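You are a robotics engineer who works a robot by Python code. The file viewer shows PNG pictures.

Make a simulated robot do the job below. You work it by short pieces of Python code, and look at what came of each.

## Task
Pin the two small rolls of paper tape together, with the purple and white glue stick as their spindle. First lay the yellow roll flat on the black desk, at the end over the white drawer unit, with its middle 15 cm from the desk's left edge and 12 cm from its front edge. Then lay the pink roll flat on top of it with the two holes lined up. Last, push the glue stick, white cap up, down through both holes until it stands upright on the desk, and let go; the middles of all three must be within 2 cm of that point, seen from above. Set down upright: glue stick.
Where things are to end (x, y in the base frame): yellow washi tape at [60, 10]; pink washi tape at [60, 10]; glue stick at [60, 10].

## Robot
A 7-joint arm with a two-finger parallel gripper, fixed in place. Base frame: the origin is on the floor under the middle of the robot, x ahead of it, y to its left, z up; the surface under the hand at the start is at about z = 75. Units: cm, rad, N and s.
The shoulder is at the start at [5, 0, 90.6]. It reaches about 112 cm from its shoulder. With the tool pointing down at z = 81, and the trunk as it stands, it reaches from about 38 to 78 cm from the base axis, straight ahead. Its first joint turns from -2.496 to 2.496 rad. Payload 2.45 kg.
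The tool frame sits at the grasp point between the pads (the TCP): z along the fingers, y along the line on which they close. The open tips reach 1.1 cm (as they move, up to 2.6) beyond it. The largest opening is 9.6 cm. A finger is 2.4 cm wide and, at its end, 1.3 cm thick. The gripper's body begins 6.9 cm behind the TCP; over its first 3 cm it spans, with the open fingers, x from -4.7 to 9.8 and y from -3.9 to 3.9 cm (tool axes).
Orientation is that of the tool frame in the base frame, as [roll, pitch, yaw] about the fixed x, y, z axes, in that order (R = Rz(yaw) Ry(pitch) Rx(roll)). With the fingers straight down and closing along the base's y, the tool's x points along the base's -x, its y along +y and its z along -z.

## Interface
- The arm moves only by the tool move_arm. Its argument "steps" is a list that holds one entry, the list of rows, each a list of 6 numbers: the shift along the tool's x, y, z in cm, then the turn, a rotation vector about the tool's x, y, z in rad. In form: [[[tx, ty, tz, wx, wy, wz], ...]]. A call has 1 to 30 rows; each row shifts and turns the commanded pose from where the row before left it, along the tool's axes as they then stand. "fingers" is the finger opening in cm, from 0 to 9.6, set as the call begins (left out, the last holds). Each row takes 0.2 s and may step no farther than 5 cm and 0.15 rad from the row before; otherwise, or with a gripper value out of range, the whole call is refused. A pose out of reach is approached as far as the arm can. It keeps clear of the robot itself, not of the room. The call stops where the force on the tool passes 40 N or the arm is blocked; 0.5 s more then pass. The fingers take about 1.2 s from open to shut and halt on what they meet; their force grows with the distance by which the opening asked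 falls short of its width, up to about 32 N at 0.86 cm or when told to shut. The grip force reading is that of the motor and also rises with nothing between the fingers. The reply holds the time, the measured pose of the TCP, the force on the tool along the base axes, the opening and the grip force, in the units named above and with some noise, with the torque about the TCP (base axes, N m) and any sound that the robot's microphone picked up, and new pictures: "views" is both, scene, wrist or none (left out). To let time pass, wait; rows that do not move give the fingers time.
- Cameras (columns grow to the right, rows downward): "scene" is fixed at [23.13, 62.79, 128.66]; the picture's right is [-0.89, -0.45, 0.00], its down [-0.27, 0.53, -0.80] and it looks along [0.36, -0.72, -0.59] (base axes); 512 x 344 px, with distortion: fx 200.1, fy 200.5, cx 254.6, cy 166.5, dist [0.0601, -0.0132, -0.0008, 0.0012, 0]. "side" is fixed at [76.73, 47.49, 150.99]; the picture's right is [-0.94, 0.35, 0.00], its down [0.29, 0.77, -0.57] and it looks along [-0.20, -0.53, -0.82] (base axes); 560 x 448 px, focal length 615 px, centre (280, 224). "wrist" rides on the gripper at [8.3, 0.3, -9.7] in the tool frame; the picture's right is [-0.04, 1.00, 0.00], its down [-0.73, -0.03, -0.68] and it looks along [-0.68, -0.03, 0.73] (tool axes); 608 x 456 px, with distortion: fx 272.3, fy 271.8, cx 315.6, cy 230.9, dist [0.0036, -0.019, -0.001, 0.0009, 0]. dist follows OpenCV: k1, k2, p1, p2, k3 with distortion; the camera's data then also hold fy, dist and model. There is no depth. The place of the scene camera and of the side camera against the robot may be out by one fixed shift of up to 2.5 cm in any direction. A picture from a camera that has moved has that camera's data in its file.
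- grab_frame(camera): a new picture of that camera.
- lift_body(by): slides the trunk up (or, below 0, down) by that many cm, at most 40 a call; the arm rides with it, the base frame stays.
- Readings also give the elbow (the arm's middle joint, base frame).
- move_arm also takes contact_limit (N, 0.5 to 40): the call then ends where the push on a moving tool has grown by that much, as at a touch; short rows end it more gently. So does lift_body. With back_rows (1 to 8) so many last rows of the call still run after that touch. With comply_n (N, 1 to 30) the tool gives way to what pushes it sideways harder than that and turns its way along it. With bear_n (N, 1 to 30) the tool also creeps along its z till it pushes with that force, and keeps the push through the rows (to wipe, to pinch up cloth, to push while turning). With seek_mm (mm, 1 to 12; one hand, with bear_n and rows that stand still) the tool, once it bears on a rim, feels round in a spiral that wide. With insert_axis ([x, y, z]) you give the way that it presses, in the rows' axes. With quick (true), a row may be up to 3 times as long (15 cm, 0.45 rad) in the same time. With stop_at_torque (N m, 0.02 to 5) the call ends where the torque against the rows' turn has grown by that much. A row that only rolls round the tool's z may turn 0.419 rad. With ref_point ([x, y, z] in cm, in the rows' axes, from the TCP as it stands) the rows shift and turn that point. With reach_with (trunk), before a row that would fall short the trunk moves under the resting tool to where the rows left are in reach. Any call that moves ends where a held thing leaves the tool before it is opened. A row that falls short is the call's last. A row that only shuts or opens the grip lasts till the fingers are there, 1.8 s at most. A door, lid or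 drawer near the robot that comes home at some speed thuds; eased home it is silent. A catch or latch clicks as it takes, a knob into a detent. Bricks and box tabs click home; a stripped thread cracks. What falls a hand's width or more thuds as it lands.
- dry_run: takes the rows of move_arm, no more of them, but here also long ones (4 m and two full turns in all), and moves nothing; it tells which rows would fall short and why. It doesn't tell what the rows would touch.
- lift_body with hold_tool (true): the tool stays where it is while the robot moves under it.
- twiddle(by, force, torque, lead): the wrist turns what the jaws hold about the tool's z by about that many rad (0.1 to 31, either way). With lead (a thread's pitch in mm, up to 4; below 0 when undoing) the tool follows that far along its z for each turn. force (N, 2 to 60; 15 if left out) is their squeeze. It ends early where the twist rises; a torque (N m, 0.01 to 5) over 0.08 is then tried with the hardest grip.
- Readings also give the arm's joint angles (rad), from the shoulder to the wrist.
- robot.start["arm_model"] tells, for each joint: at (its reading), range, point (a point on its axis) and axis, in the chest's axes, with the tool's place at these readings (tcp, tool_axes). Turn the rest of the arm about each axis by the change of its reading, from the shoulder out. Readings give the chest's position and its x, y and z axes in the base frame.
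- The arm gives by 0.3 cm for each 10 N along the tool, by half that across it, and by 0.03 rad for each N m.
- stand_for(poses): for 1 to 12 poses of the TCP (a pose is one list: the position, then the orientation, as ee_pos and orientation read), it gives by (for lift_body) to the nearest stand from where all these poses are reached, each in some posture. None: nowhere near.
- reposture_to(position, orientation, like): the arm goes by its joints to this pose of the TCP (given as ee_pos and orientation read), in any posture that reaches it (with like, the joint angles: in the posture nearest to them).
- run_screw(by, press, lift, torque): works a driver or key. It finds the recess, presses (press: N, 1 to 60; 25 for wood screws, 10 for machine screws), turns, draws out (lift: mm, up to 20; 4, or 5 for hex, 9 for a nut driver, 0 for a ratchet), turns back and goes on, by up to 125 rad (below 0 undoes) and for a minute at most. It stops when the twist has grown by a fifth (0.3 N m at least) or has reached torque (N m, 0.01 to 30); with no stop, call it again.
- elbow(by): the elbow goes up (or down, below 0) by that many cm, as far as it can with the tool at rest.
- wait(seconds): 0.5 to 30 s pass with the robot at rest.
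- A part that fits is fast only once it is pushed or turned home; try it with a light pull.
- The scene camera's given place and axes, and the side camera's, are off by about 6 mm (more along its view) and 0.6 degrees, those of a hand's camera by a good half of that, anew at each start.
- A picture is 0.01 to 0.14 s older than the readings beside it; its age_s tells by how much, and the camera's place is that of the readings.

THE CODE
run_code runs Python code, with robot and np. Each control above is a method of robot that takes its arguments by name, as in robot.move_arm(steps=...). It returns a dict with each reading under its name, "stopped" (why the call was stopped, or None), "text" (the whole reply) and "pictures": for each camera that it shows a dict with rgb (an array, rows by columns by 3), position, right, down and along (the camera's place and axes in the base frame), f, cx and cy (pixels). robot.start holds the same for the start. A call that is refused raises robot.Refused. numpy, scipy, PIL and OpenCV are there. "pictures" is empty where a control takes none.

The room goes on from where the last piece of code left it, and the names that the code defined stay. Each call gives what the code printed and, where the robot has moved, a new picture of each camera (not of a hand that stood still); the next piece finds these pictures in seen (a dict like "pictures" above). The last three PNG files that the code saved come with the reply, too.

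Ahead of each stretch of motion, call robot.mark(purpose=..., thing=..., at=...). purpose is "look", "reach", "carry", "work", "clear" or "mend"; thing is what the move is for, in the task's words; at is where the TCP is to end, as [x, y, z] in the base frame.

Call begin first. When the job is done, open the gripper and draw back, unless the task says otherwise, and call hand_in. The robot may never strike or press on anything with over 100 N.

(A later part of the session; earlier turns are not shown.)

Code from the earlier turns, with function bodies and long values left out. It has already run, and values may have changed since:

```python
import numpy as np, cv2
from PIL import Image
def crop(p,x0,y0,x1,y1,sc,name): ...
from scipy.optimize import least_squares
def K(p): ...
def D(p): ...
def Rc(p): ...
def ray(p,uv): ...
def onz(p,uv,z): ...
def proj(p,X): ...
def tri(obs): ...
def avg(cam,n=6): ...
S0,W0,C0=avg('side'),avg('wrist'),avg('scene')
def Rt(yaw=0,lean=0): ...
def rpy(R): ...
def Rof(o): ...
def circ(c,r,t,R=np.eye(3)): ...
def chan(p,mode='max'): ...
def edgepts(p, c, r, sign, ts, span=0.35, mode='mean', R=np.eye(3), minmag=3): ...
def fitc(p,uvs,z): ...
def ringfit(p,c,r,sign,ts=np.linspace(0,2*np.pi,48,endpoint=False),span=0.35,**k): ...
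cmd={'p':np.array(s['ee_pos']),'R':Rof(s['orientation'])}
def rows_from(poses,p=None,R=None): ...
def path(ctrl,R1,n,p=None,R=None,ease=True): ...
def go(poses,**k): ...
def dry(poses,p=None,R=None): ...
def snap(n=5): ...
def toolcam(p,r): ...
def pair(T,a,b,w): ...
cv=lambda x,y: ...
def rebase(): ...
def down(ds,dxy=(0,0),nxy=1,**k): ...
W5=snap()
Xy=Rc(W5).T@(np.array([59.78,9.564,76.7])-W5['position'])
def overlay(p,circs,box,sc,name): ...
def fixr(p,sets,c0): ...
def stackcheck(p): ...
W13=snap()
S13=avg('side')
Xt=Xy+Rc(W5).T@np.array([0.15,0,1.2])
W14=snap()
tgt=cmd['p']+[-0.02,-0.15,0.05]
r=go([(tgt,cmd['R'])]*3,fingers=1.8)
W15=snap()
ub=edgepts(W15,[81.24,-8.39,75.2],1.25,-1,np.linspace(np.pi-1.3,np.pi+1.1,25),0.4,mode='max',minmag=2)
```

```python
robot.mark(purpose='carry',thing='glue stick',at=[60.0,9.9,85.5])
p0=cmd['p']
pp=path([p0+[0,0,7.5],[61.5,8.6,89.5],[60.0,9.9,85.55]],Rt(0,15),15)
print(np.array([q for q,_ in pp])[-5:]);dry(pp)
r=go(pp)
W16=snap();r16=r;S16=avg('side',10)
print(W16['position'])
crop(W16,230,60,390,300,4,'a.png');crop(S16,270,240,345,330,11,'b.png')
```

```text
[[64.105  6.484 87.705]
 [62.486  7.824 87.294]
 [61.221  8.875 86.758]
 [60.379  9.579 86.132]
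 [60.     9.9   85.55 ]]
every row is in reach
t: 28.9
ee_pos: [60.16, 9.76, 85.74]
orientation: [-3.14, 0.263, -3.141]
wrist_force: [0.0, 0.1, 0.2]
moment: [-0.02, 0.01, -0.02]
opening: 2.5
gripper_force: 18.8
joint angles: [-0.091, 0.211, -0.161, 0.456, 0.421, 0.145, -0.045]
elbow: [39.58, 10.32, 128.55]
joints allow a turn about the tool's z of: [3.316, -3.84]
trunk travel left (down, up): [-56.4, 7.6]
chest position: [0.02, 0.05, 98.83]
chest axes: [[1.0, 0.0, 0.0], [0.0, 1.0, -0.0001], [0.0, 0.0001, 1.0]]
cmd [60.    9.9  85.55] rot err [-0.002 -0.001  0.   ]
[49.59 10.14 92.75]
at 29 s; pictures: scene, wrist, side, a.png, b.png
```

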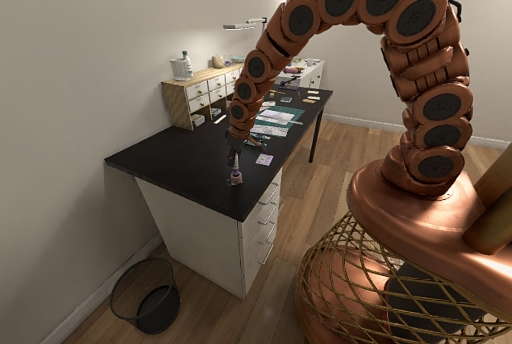

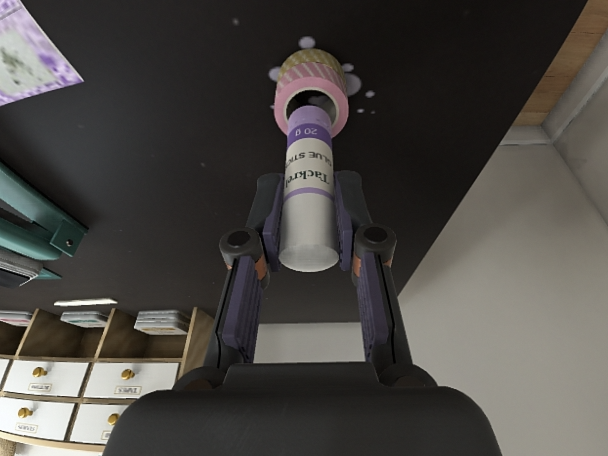

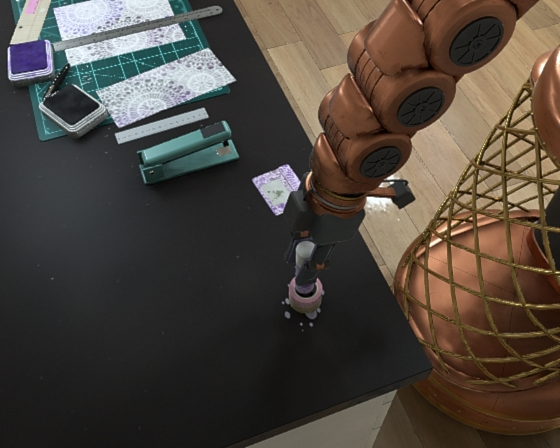

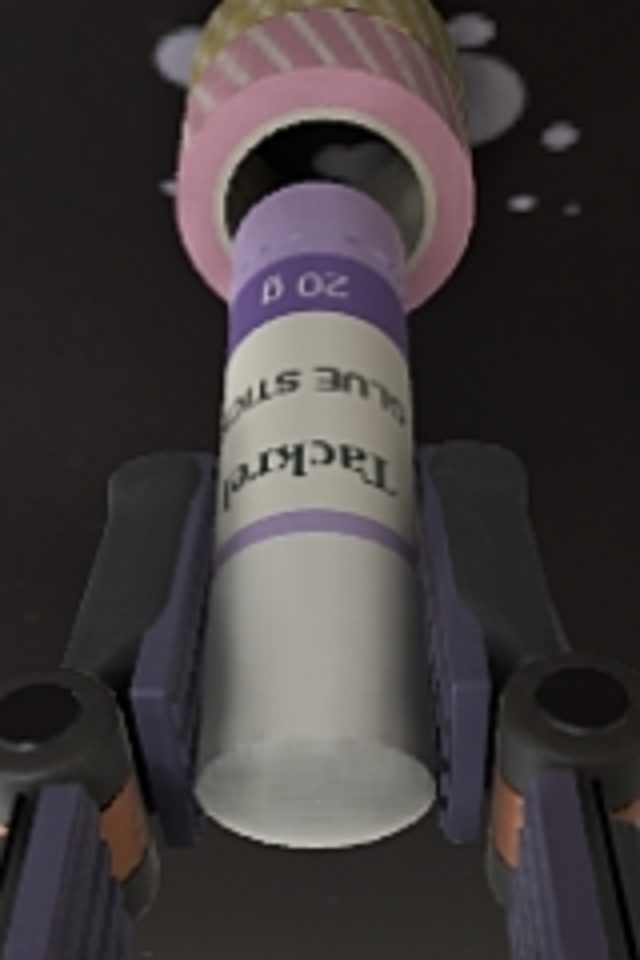

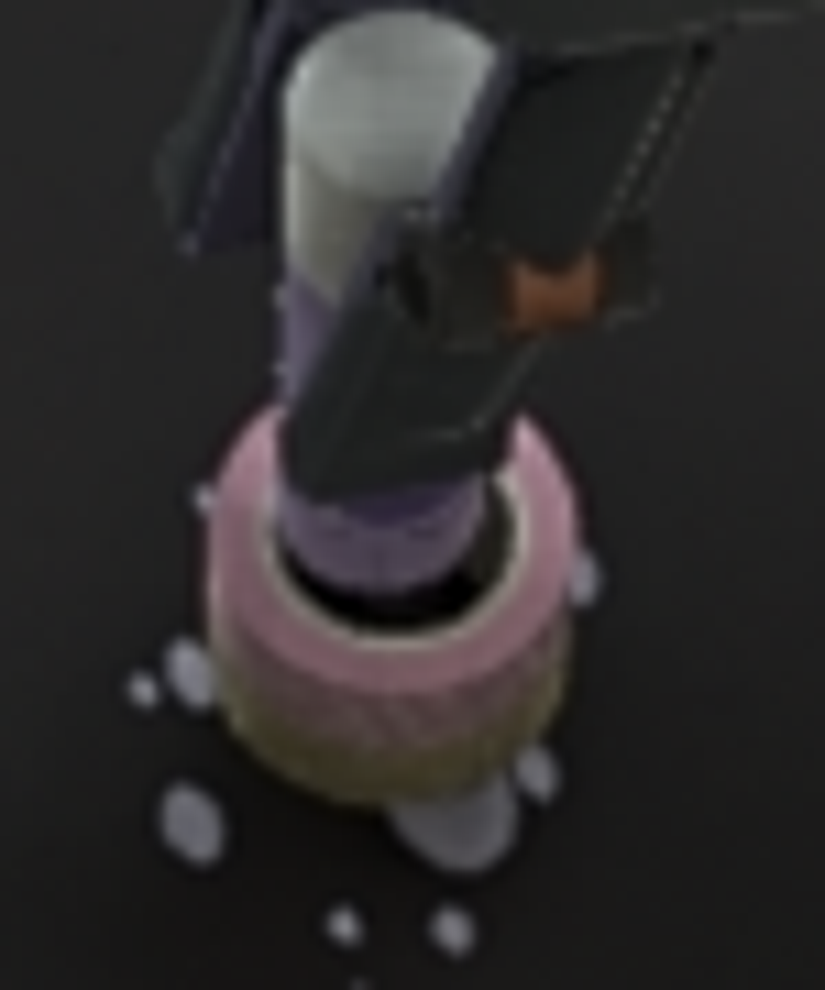

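```python
def offset(Wp,Sp,g0=(0.2,-0.1,0.7)):
    near=np.linspace(np.pi-1.7,np.pi+1.7,40)
    qi=ringfit(Wp,[59.6,9.6,78.2],1.5,1,ts=near,span=.3);qo=ringfit(Wp,[*qi[0][:2],78.2],2.24,-1,ts=np.r_[np.linspace(.9,1.6,15),np.linspace(-1.6,-.9,15),np.linspace(2.6,3.6,10)],span=.15)
    print('wrist hole',qi[:3],qo[:3]);hw=np.array([*qi[0][:2],78.2]);hs=np.array([59.469,11.049,78.0])
    g=np.array(g0,float);azs=np.arctan2(47.49-11,76.73-59.5)
    for it in range(2):
        uw=edgepts(Wp,hw+g,1.25,-1,np.linspace(np.pi-1.2,np.pi+1.2,25),0.3 if it==0 else .15,mode='max',minmag=2)
        us=edgepts(Sp,hs+g,1.25,-1,np.linspace(azs-1.1,azs+1.3,25),0.3 if it==0 else .2,mode='max',minmag=2)
        f=lambda g:np.r_[[np.linalg.norm((onz(Wp,u,hw[2]+g[2])-hw-g)[:2])-1.25 for u in uw],[np.linalg.norm((onz(Sp,u,hs[2]+g[2])-hs-g)[:2])-1.25 for u in us]]
        o=least_squares(f,g,loss='soft_l1',f_scale=.02);g=o.x
    print('stick bottom - hole',g,np.median(abs(o.fun)),len(uw),len(us))
    overlay(Wp,[(hw,1.5,(0,255,0)),(hw+g,1.25,(255,0,0)),(hw+g+[0,0,8.8],1.25,(255,0,0))],(255,60,365,280),5,'a.png')
    overlay(Sp,[(hs,1.5,(0,255,0)),(hs+g,1.25,(255,0,0)),(hs+g+[0,0,8.8],1.25,(255,0,0))],(275,235,340,320),12,'b.png')
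    return g
g=offset(W16,S16)
```

```text
wrist hole (array([59.558,  9.598,  1.487]), np.float64(0.007530275933487318), 40) (array([59.558,  9.602,  2.198]), np.float64(0.004928806975320832), 39)
stick bottom - hole [ 0.223 -0.087  0.709] 0.012785961572885474 25 25
at 29 s; pictures: a.png, b.png
```

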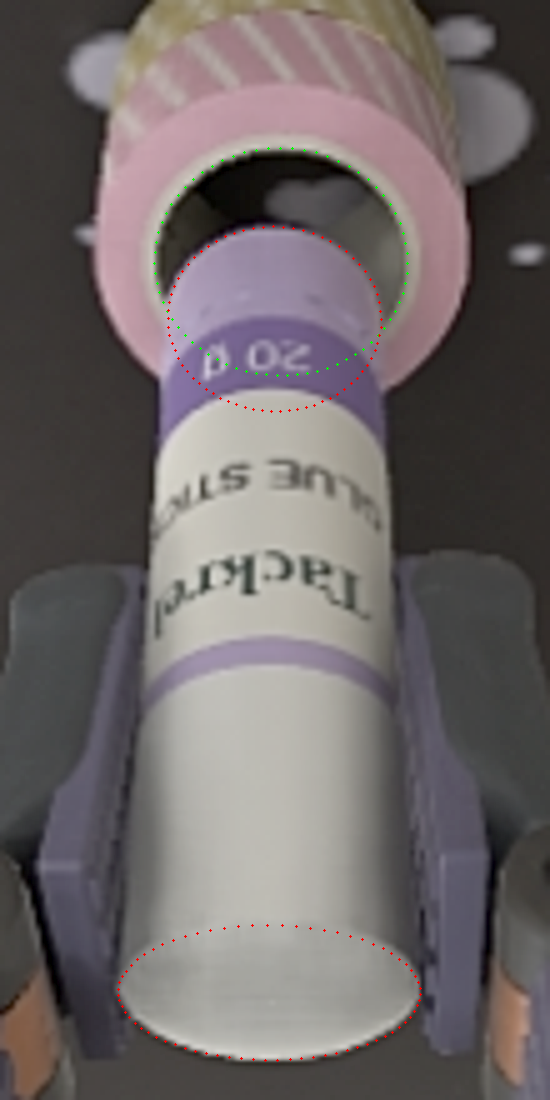

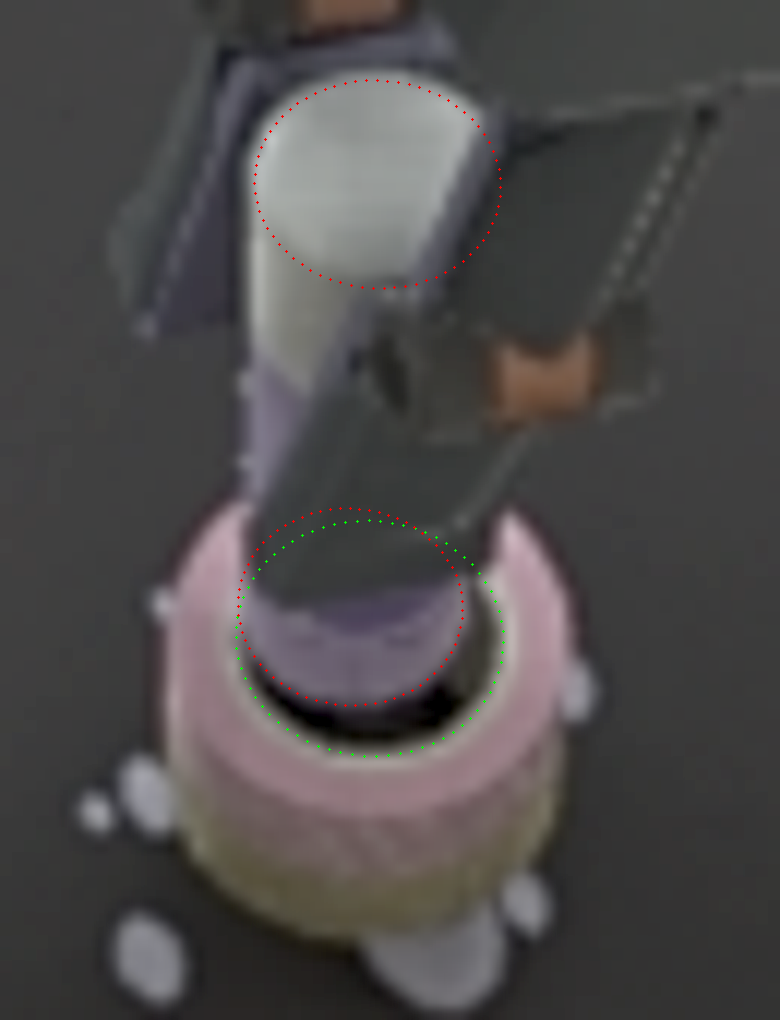

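```python
robot.mark(purpose='work',thing='glue stick',at=[59.85,9.93,81.8])
r=down([.2,.18],dxy=(-0.15,0.04),nxy=2,contact_limit=3)
W17=snap();r17=r;S17=avg('side',10)
g=offset(W17,S17,(0,0,0.3))
```

```text
t: 29.8
ee_pos: [59.86, 9.86, 85.13]
orientation: [-3.138, 0.263, -3.141]
wrist_force: [0.7, 0.3, -0.3]
moment: [0.01, 0.01, -0.03]
opening: 2.5
gripper_force: 18.5
joint angles: [-0.098, 0.213, -0.157, 0.459, 0.421, 0.14, -0.047]
elbow: [40.07, 10.15, 128.59]
joints allow a turn about the tool's z of: [3.316, -3.84]
trunk travel left (down, up): [-56.4, 7.6]
chest position: [0.02, 0.06, 98.83]
chest axes: [[1.0, 0.0, 0.0], [0.0, 1.0, -0.0002], [0.0, 0.0002, 1.0]]
cmd [59.85  9.94 85.17] rot err [-0.003 -0.001 -0.   ]
wrist hole (array([59.694,  9.678,  1.497]), np.float64(0.00855057998507136), 40) (array([59.686,  9.681,  2.219]), np.float64(0.005247292863488795), 40)
stick bottom - hole [ 0.017 -0.036  0.232] 0.009220601251504035 25 25
at 30 s; pictures: scene, wrist, side, a.png, b.png
```

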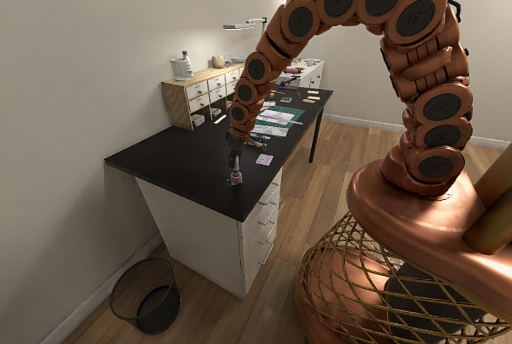

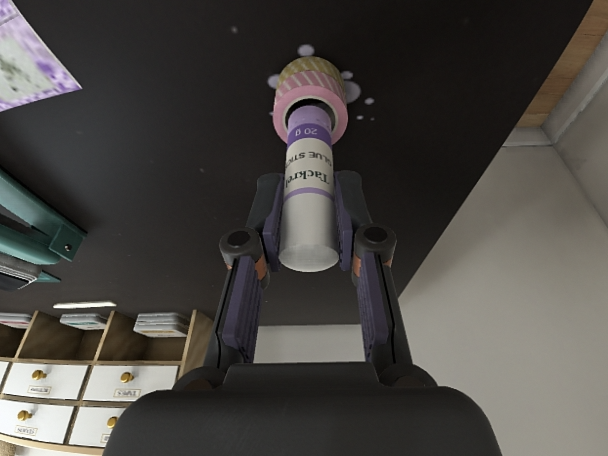

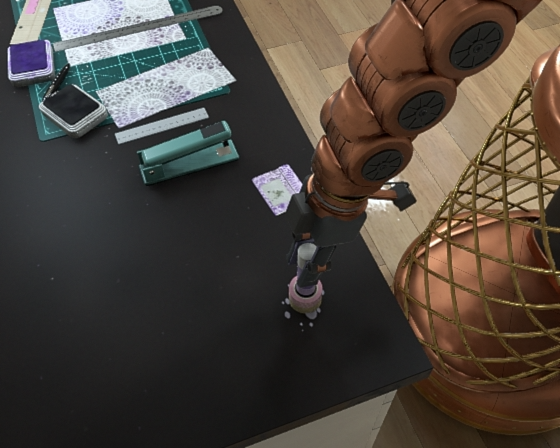

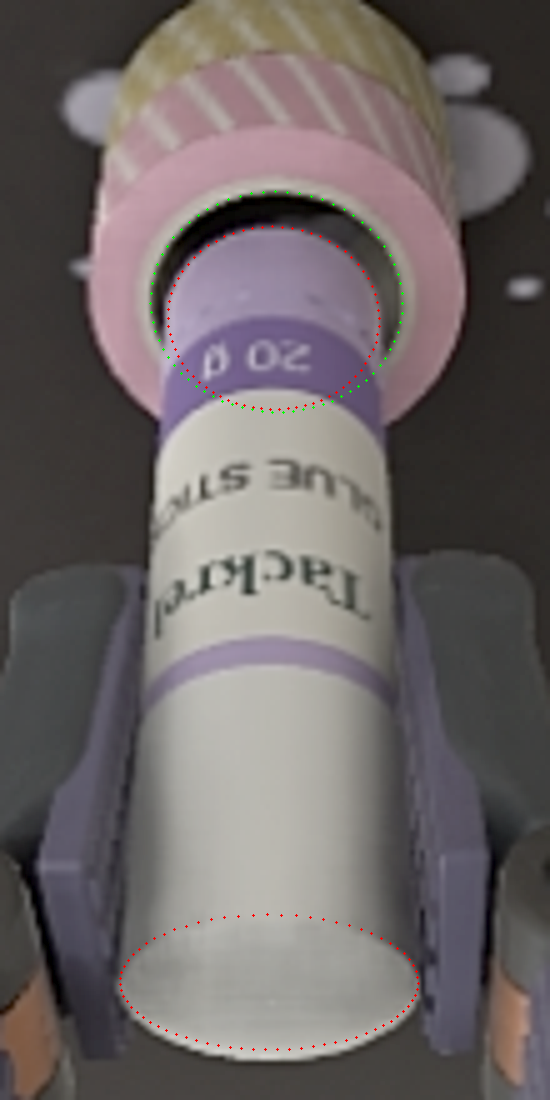

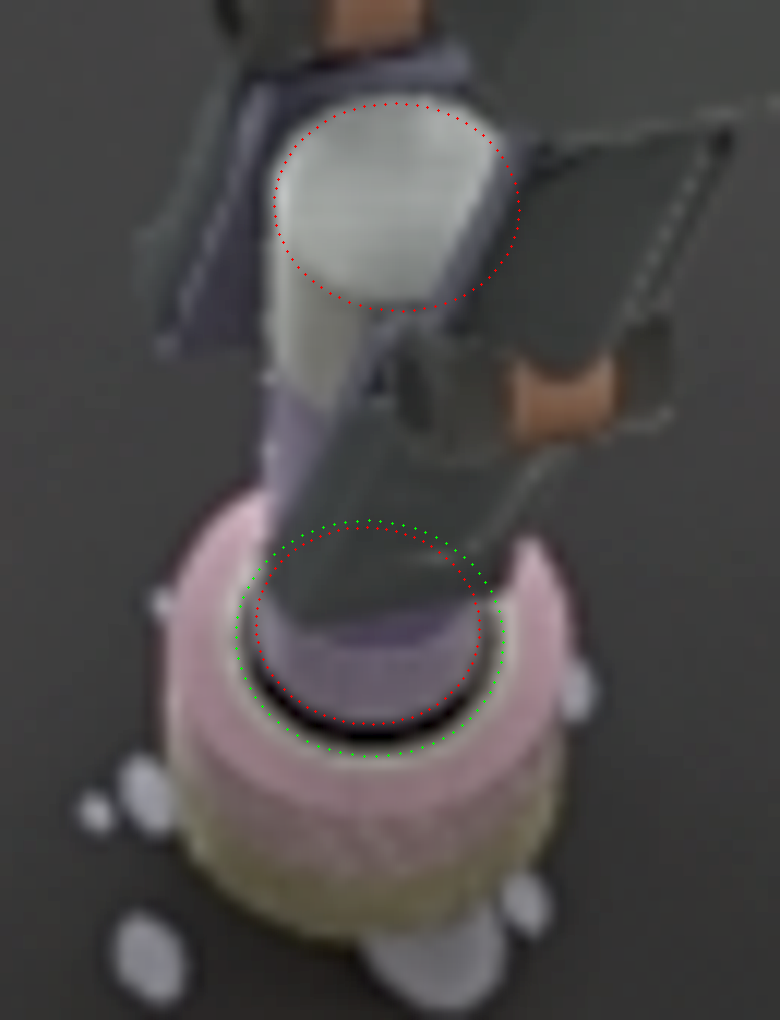

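```python
c_before=cmd['p'].copy()
r=down([.2,.3,.4,.4,.4,.4,.4,.3,.2,.15,.1,.08,.08],dxy=(0,0.02),nxy=1,contact_limit=3)
W18=snap();r18=r;S18=avg('side',10)
print(W17['position'],W18['position'],W15['position'])
crop(W18,230,40,390,300,4,'a.png');crop(S18,270,240,345,330,11,'b.png')
```

```text
t: 33.0
ee_pos: [60.03, 9.99, 81.95]
orientation: [-3.138, 0.263, -3.141]
wrist_force: [0.3, 0.6, 0.2]
moment: [0.01, 0.02, 0.02]
opening: 2.5
gripper_force: 18.3
joint angles: [-0.11, 0.236, -0.145, 0.464, 0.419, 0.112, -0.054]
elbow: [41.35, 10.42, 125.83]
joints allow a turn about the tool's z of: [3.316, -3.84]
trunk travel left (down, up): [-56.4, 7.6]
chest position: [0.02, 0.05, 98.83]
chest axes: [[1.0, 0.0, 0.0], [0.0, 1.0, -0.0002], [0.0, 0.0002, 1.0]]
stopped in row 13: the force on the tool changed by as much as was asked; the commanded pose now lies on the row's line, as far along as the tool got
cmd [60.03  9.99 81.95] rot err [0. 0. 0.]
[49.43 10.27 92.42] [49.39 10.37 89.  ] [71.38 -6.63 89.09]
at 33 s; pictures: scene, wrist, side, a.png, b.png
```

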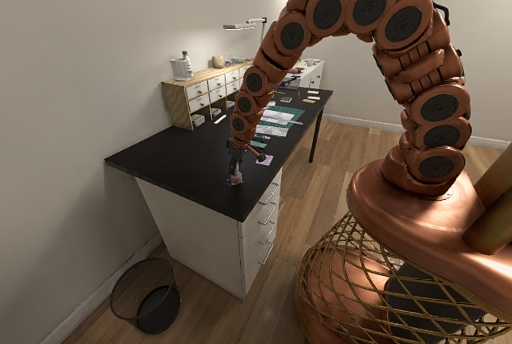

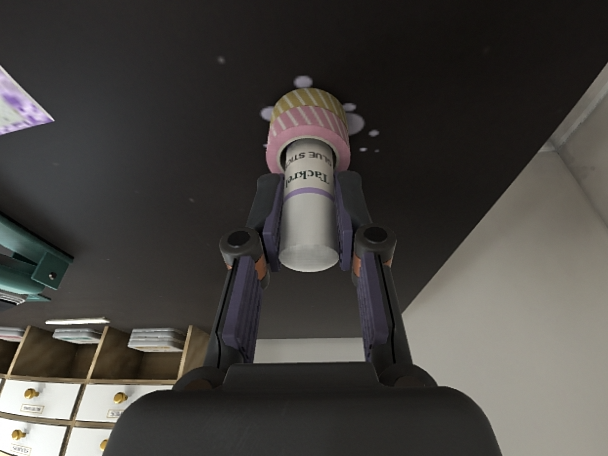

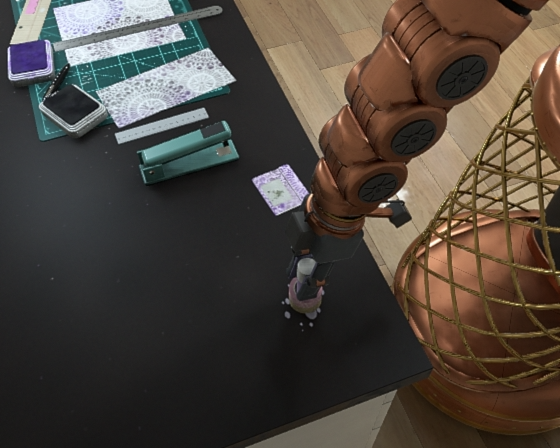

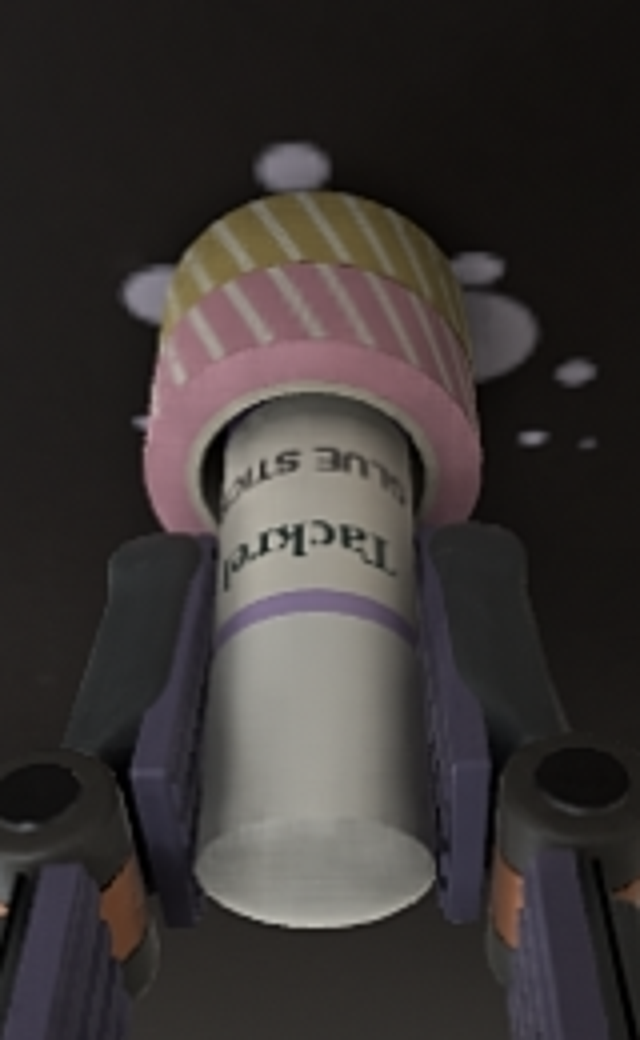

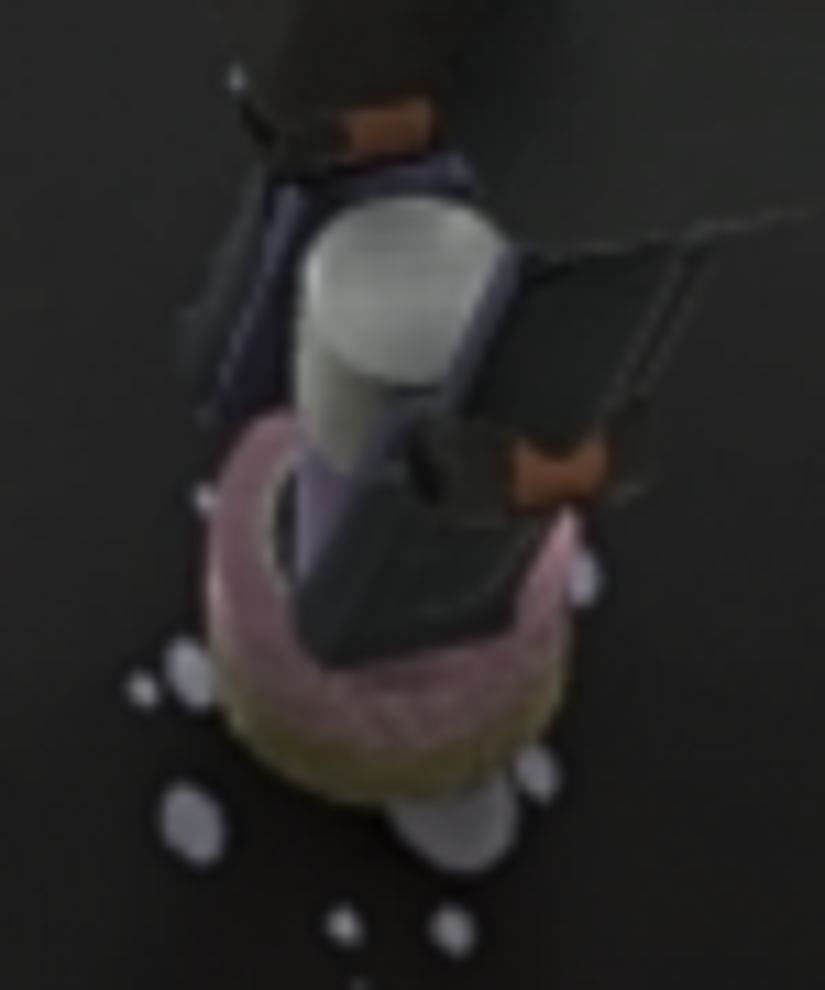

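```python
robot.mark(purpose='clear',thing='glue stick',at=[54,10,94])
r=go([(cmd['p'],cmd['R'])],fingers=6.5)
r=go(path([cmd['p']+[-1.3,0,5],[54,10,94]],cmd['R'],7))
W19=snap();S19=avg('side',10);C19=avg('scene')
print('pink (side)',ringfit(S19,[59.469,11.049,78],1.5,1,ts=np.linspace(-0.2,2.5,30),span=.15)[:3])
print('stick top (side)',ringfit(S19,[59.469,11.049,83.88],1.27,-1,span=.3)[:3])
print('stick top (wrist)',ringfit(W19,[59.7,9.6,84.0],1.25,-1,span=.4)[:3])
print('pink (wrist)',ringfit(W19,[59.7,9.6,78.2],1.5,1,ts=np.linspace(np.pi-1.5,np.pi+1.5,30),span=.2)[:3])
print('desk corner (side)',onz(S19,(432,368),75))
d=np.abs(S19['rgbf']-S0['rgbf']).max(2);Image.fromarray(np.clip(d*3,0,255).astype(np.uint8)).resize((1120,896)).save('c.png')
crop(W19,230,40,390,240,5,'a.png');crop(S19,270,240,345,330,11,'b.png')
```

```text
t: 34.0
ee_pos: [59.98, 9.98, 81.92]
orientation: [-3.138, 0.263, -3.141]
wrist_force: [-1.4, 0.2, -0.6]
mean force: [0.06, -0.09, 0.05]
moment: [0.02, 0.01, -0.02]
opening: 6.53
gripper_force: 0.0
joint angles: [-0.11, 0.236, -0.145, 0.464, 0.419, 0.11, -0.054]
elbow: [41.35, 10.42, 125.83]
joints allow a turn about the tool's z of: [3.316, -3.84]
trunk travel left (down, up): [-56.4, 7.6]
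chest position: [0.02, 0.05, 98.83]
chest axes: [[1.0, 0.0, 0.0], [0.0, 1.0, -0.0001], [0.0, 0.0001, 1.0]]
cmd [60.03  9.99 81.95] rot err [0. 0. 0.]
t: 35.9
ee_pos: [54.0, 9.82, 93.9]
orientation: [-3.138, 0.265, -3.141]
wrist_force: [-0.4, 0.5, -0.2]
moment: [0.02, 0.0, -0.03]
opening: 6.53
gripper_force: 0.0
joint angles: [-0.148, 0.117, -0.152, 0.503, 0.412, 0.18, -0.04]
elbow: [31.67, 10.49, 135.12]
joints allow a turn about the tool's z of: [3.491, -3.84]
trunk travel left (down, up): [-56.4, 7.6]
chest position: [0.02, 0.05, 98.83]
chest axes: [[1.0, 0.0, -0.0001], [0.0, 1.0, -0.0001], [0.0001, 0.0001, 1.0]]
cmd [54. 10. 94.] rot err [ 0.    -0.002 -0.   ]
pink (side) (array([59.473, 11.065,  1.483]), np.float64(0.010527983074828162), 30)
stick top (side) (array([59.518, 11.143,  1.275]), np.float64(0.011384187244855792), 48)
stick top (wrist) (array([59.728,  9.472,  1.252]), np.float64(0.01129882939275928), 46)
pink (wrist) (array([59.737,  9.396,  1.489]), np.float64(0.005703978968082168), 30)
desk corner (side) [47.809 26.241 75.   ]
at 36 s; pictures: scene, wrist, side, c.png, a.png, b.png
```

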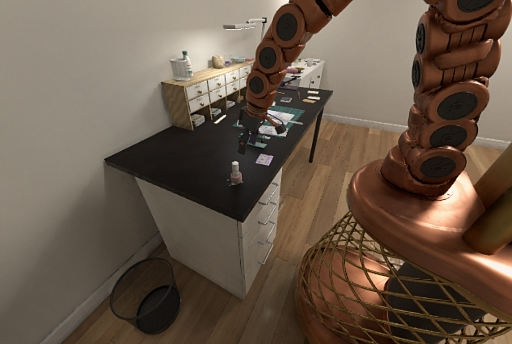

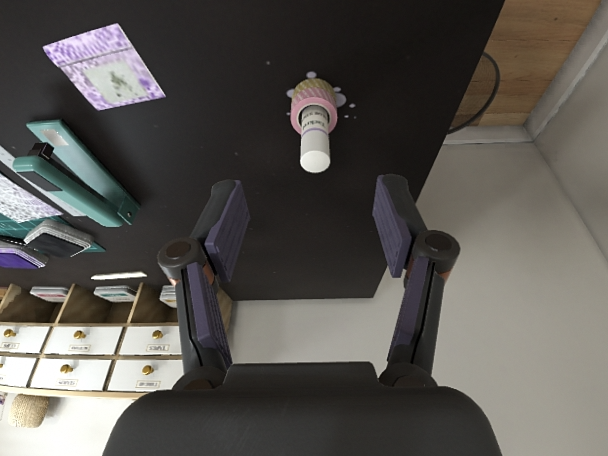

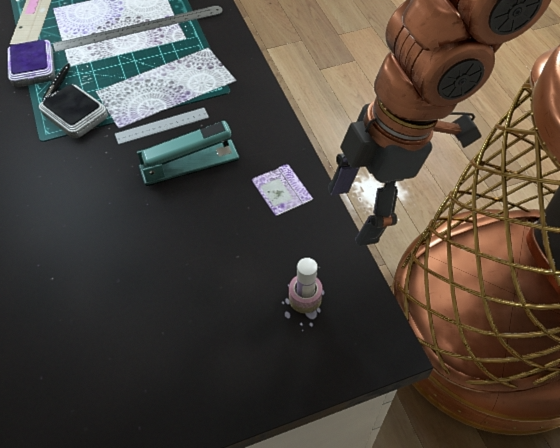

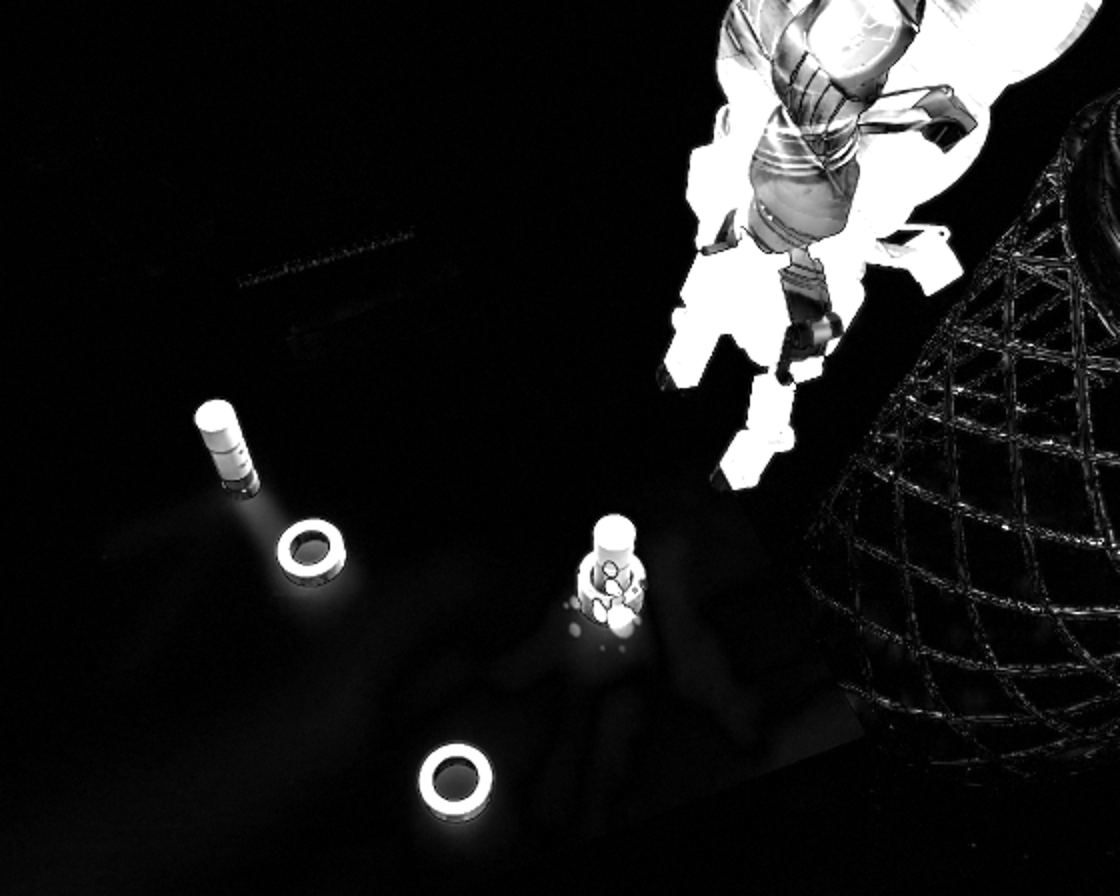

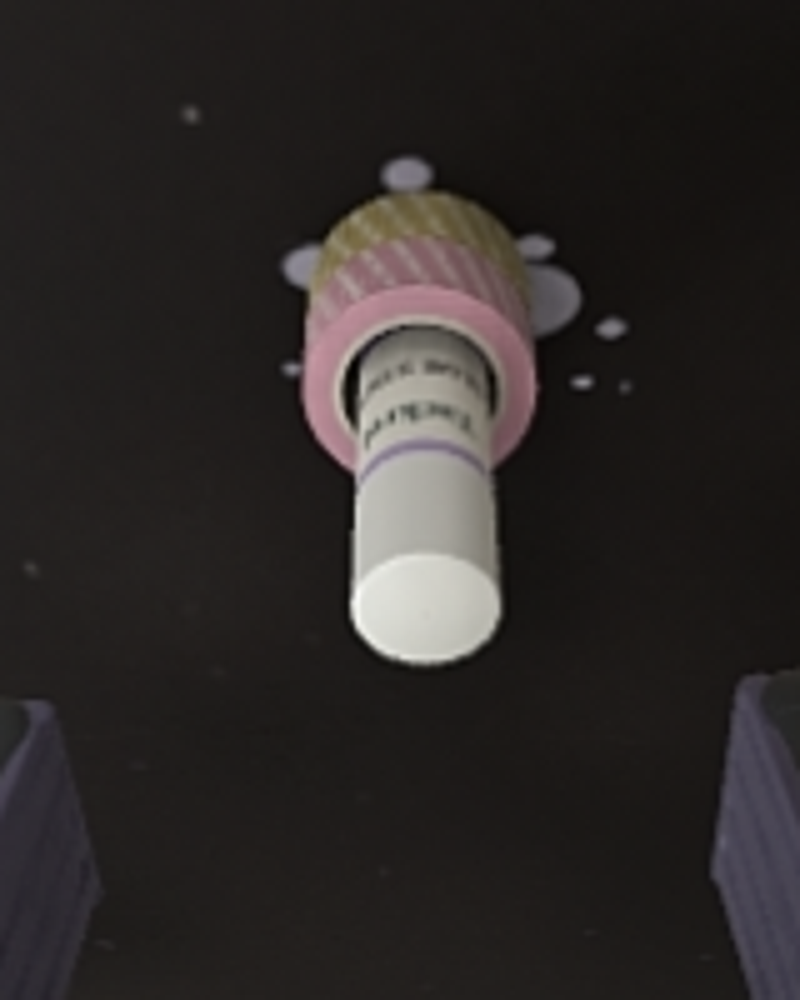

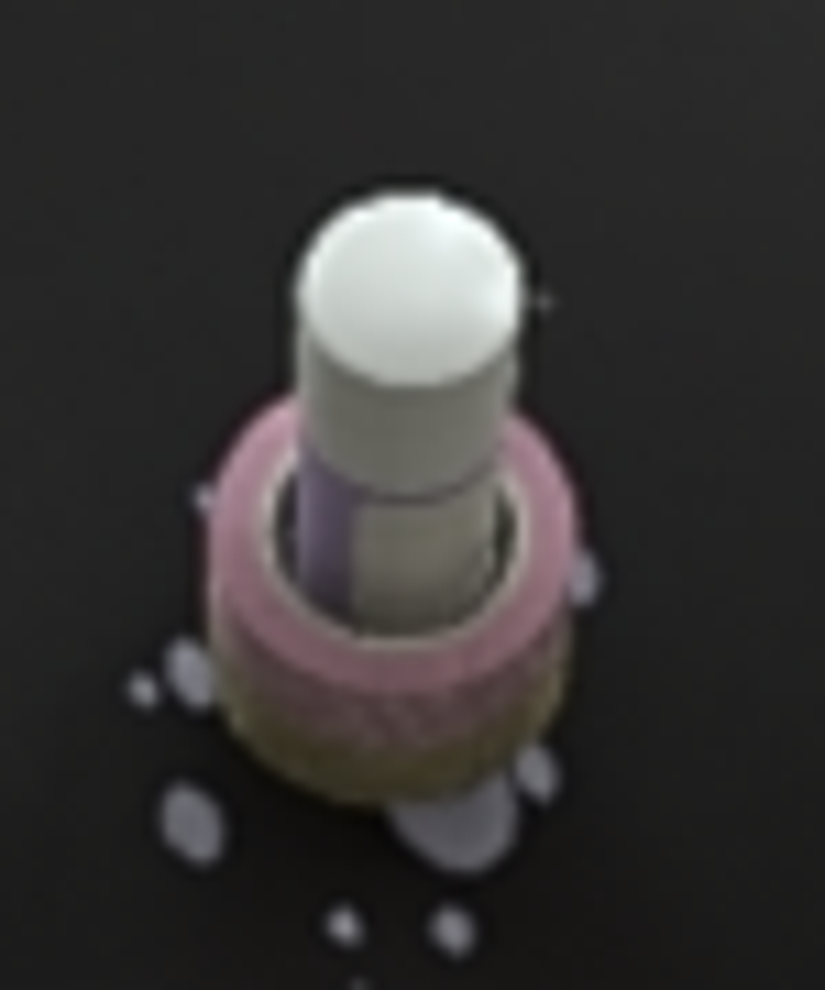

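Request:
hand_in()

```text
Handed in.
```

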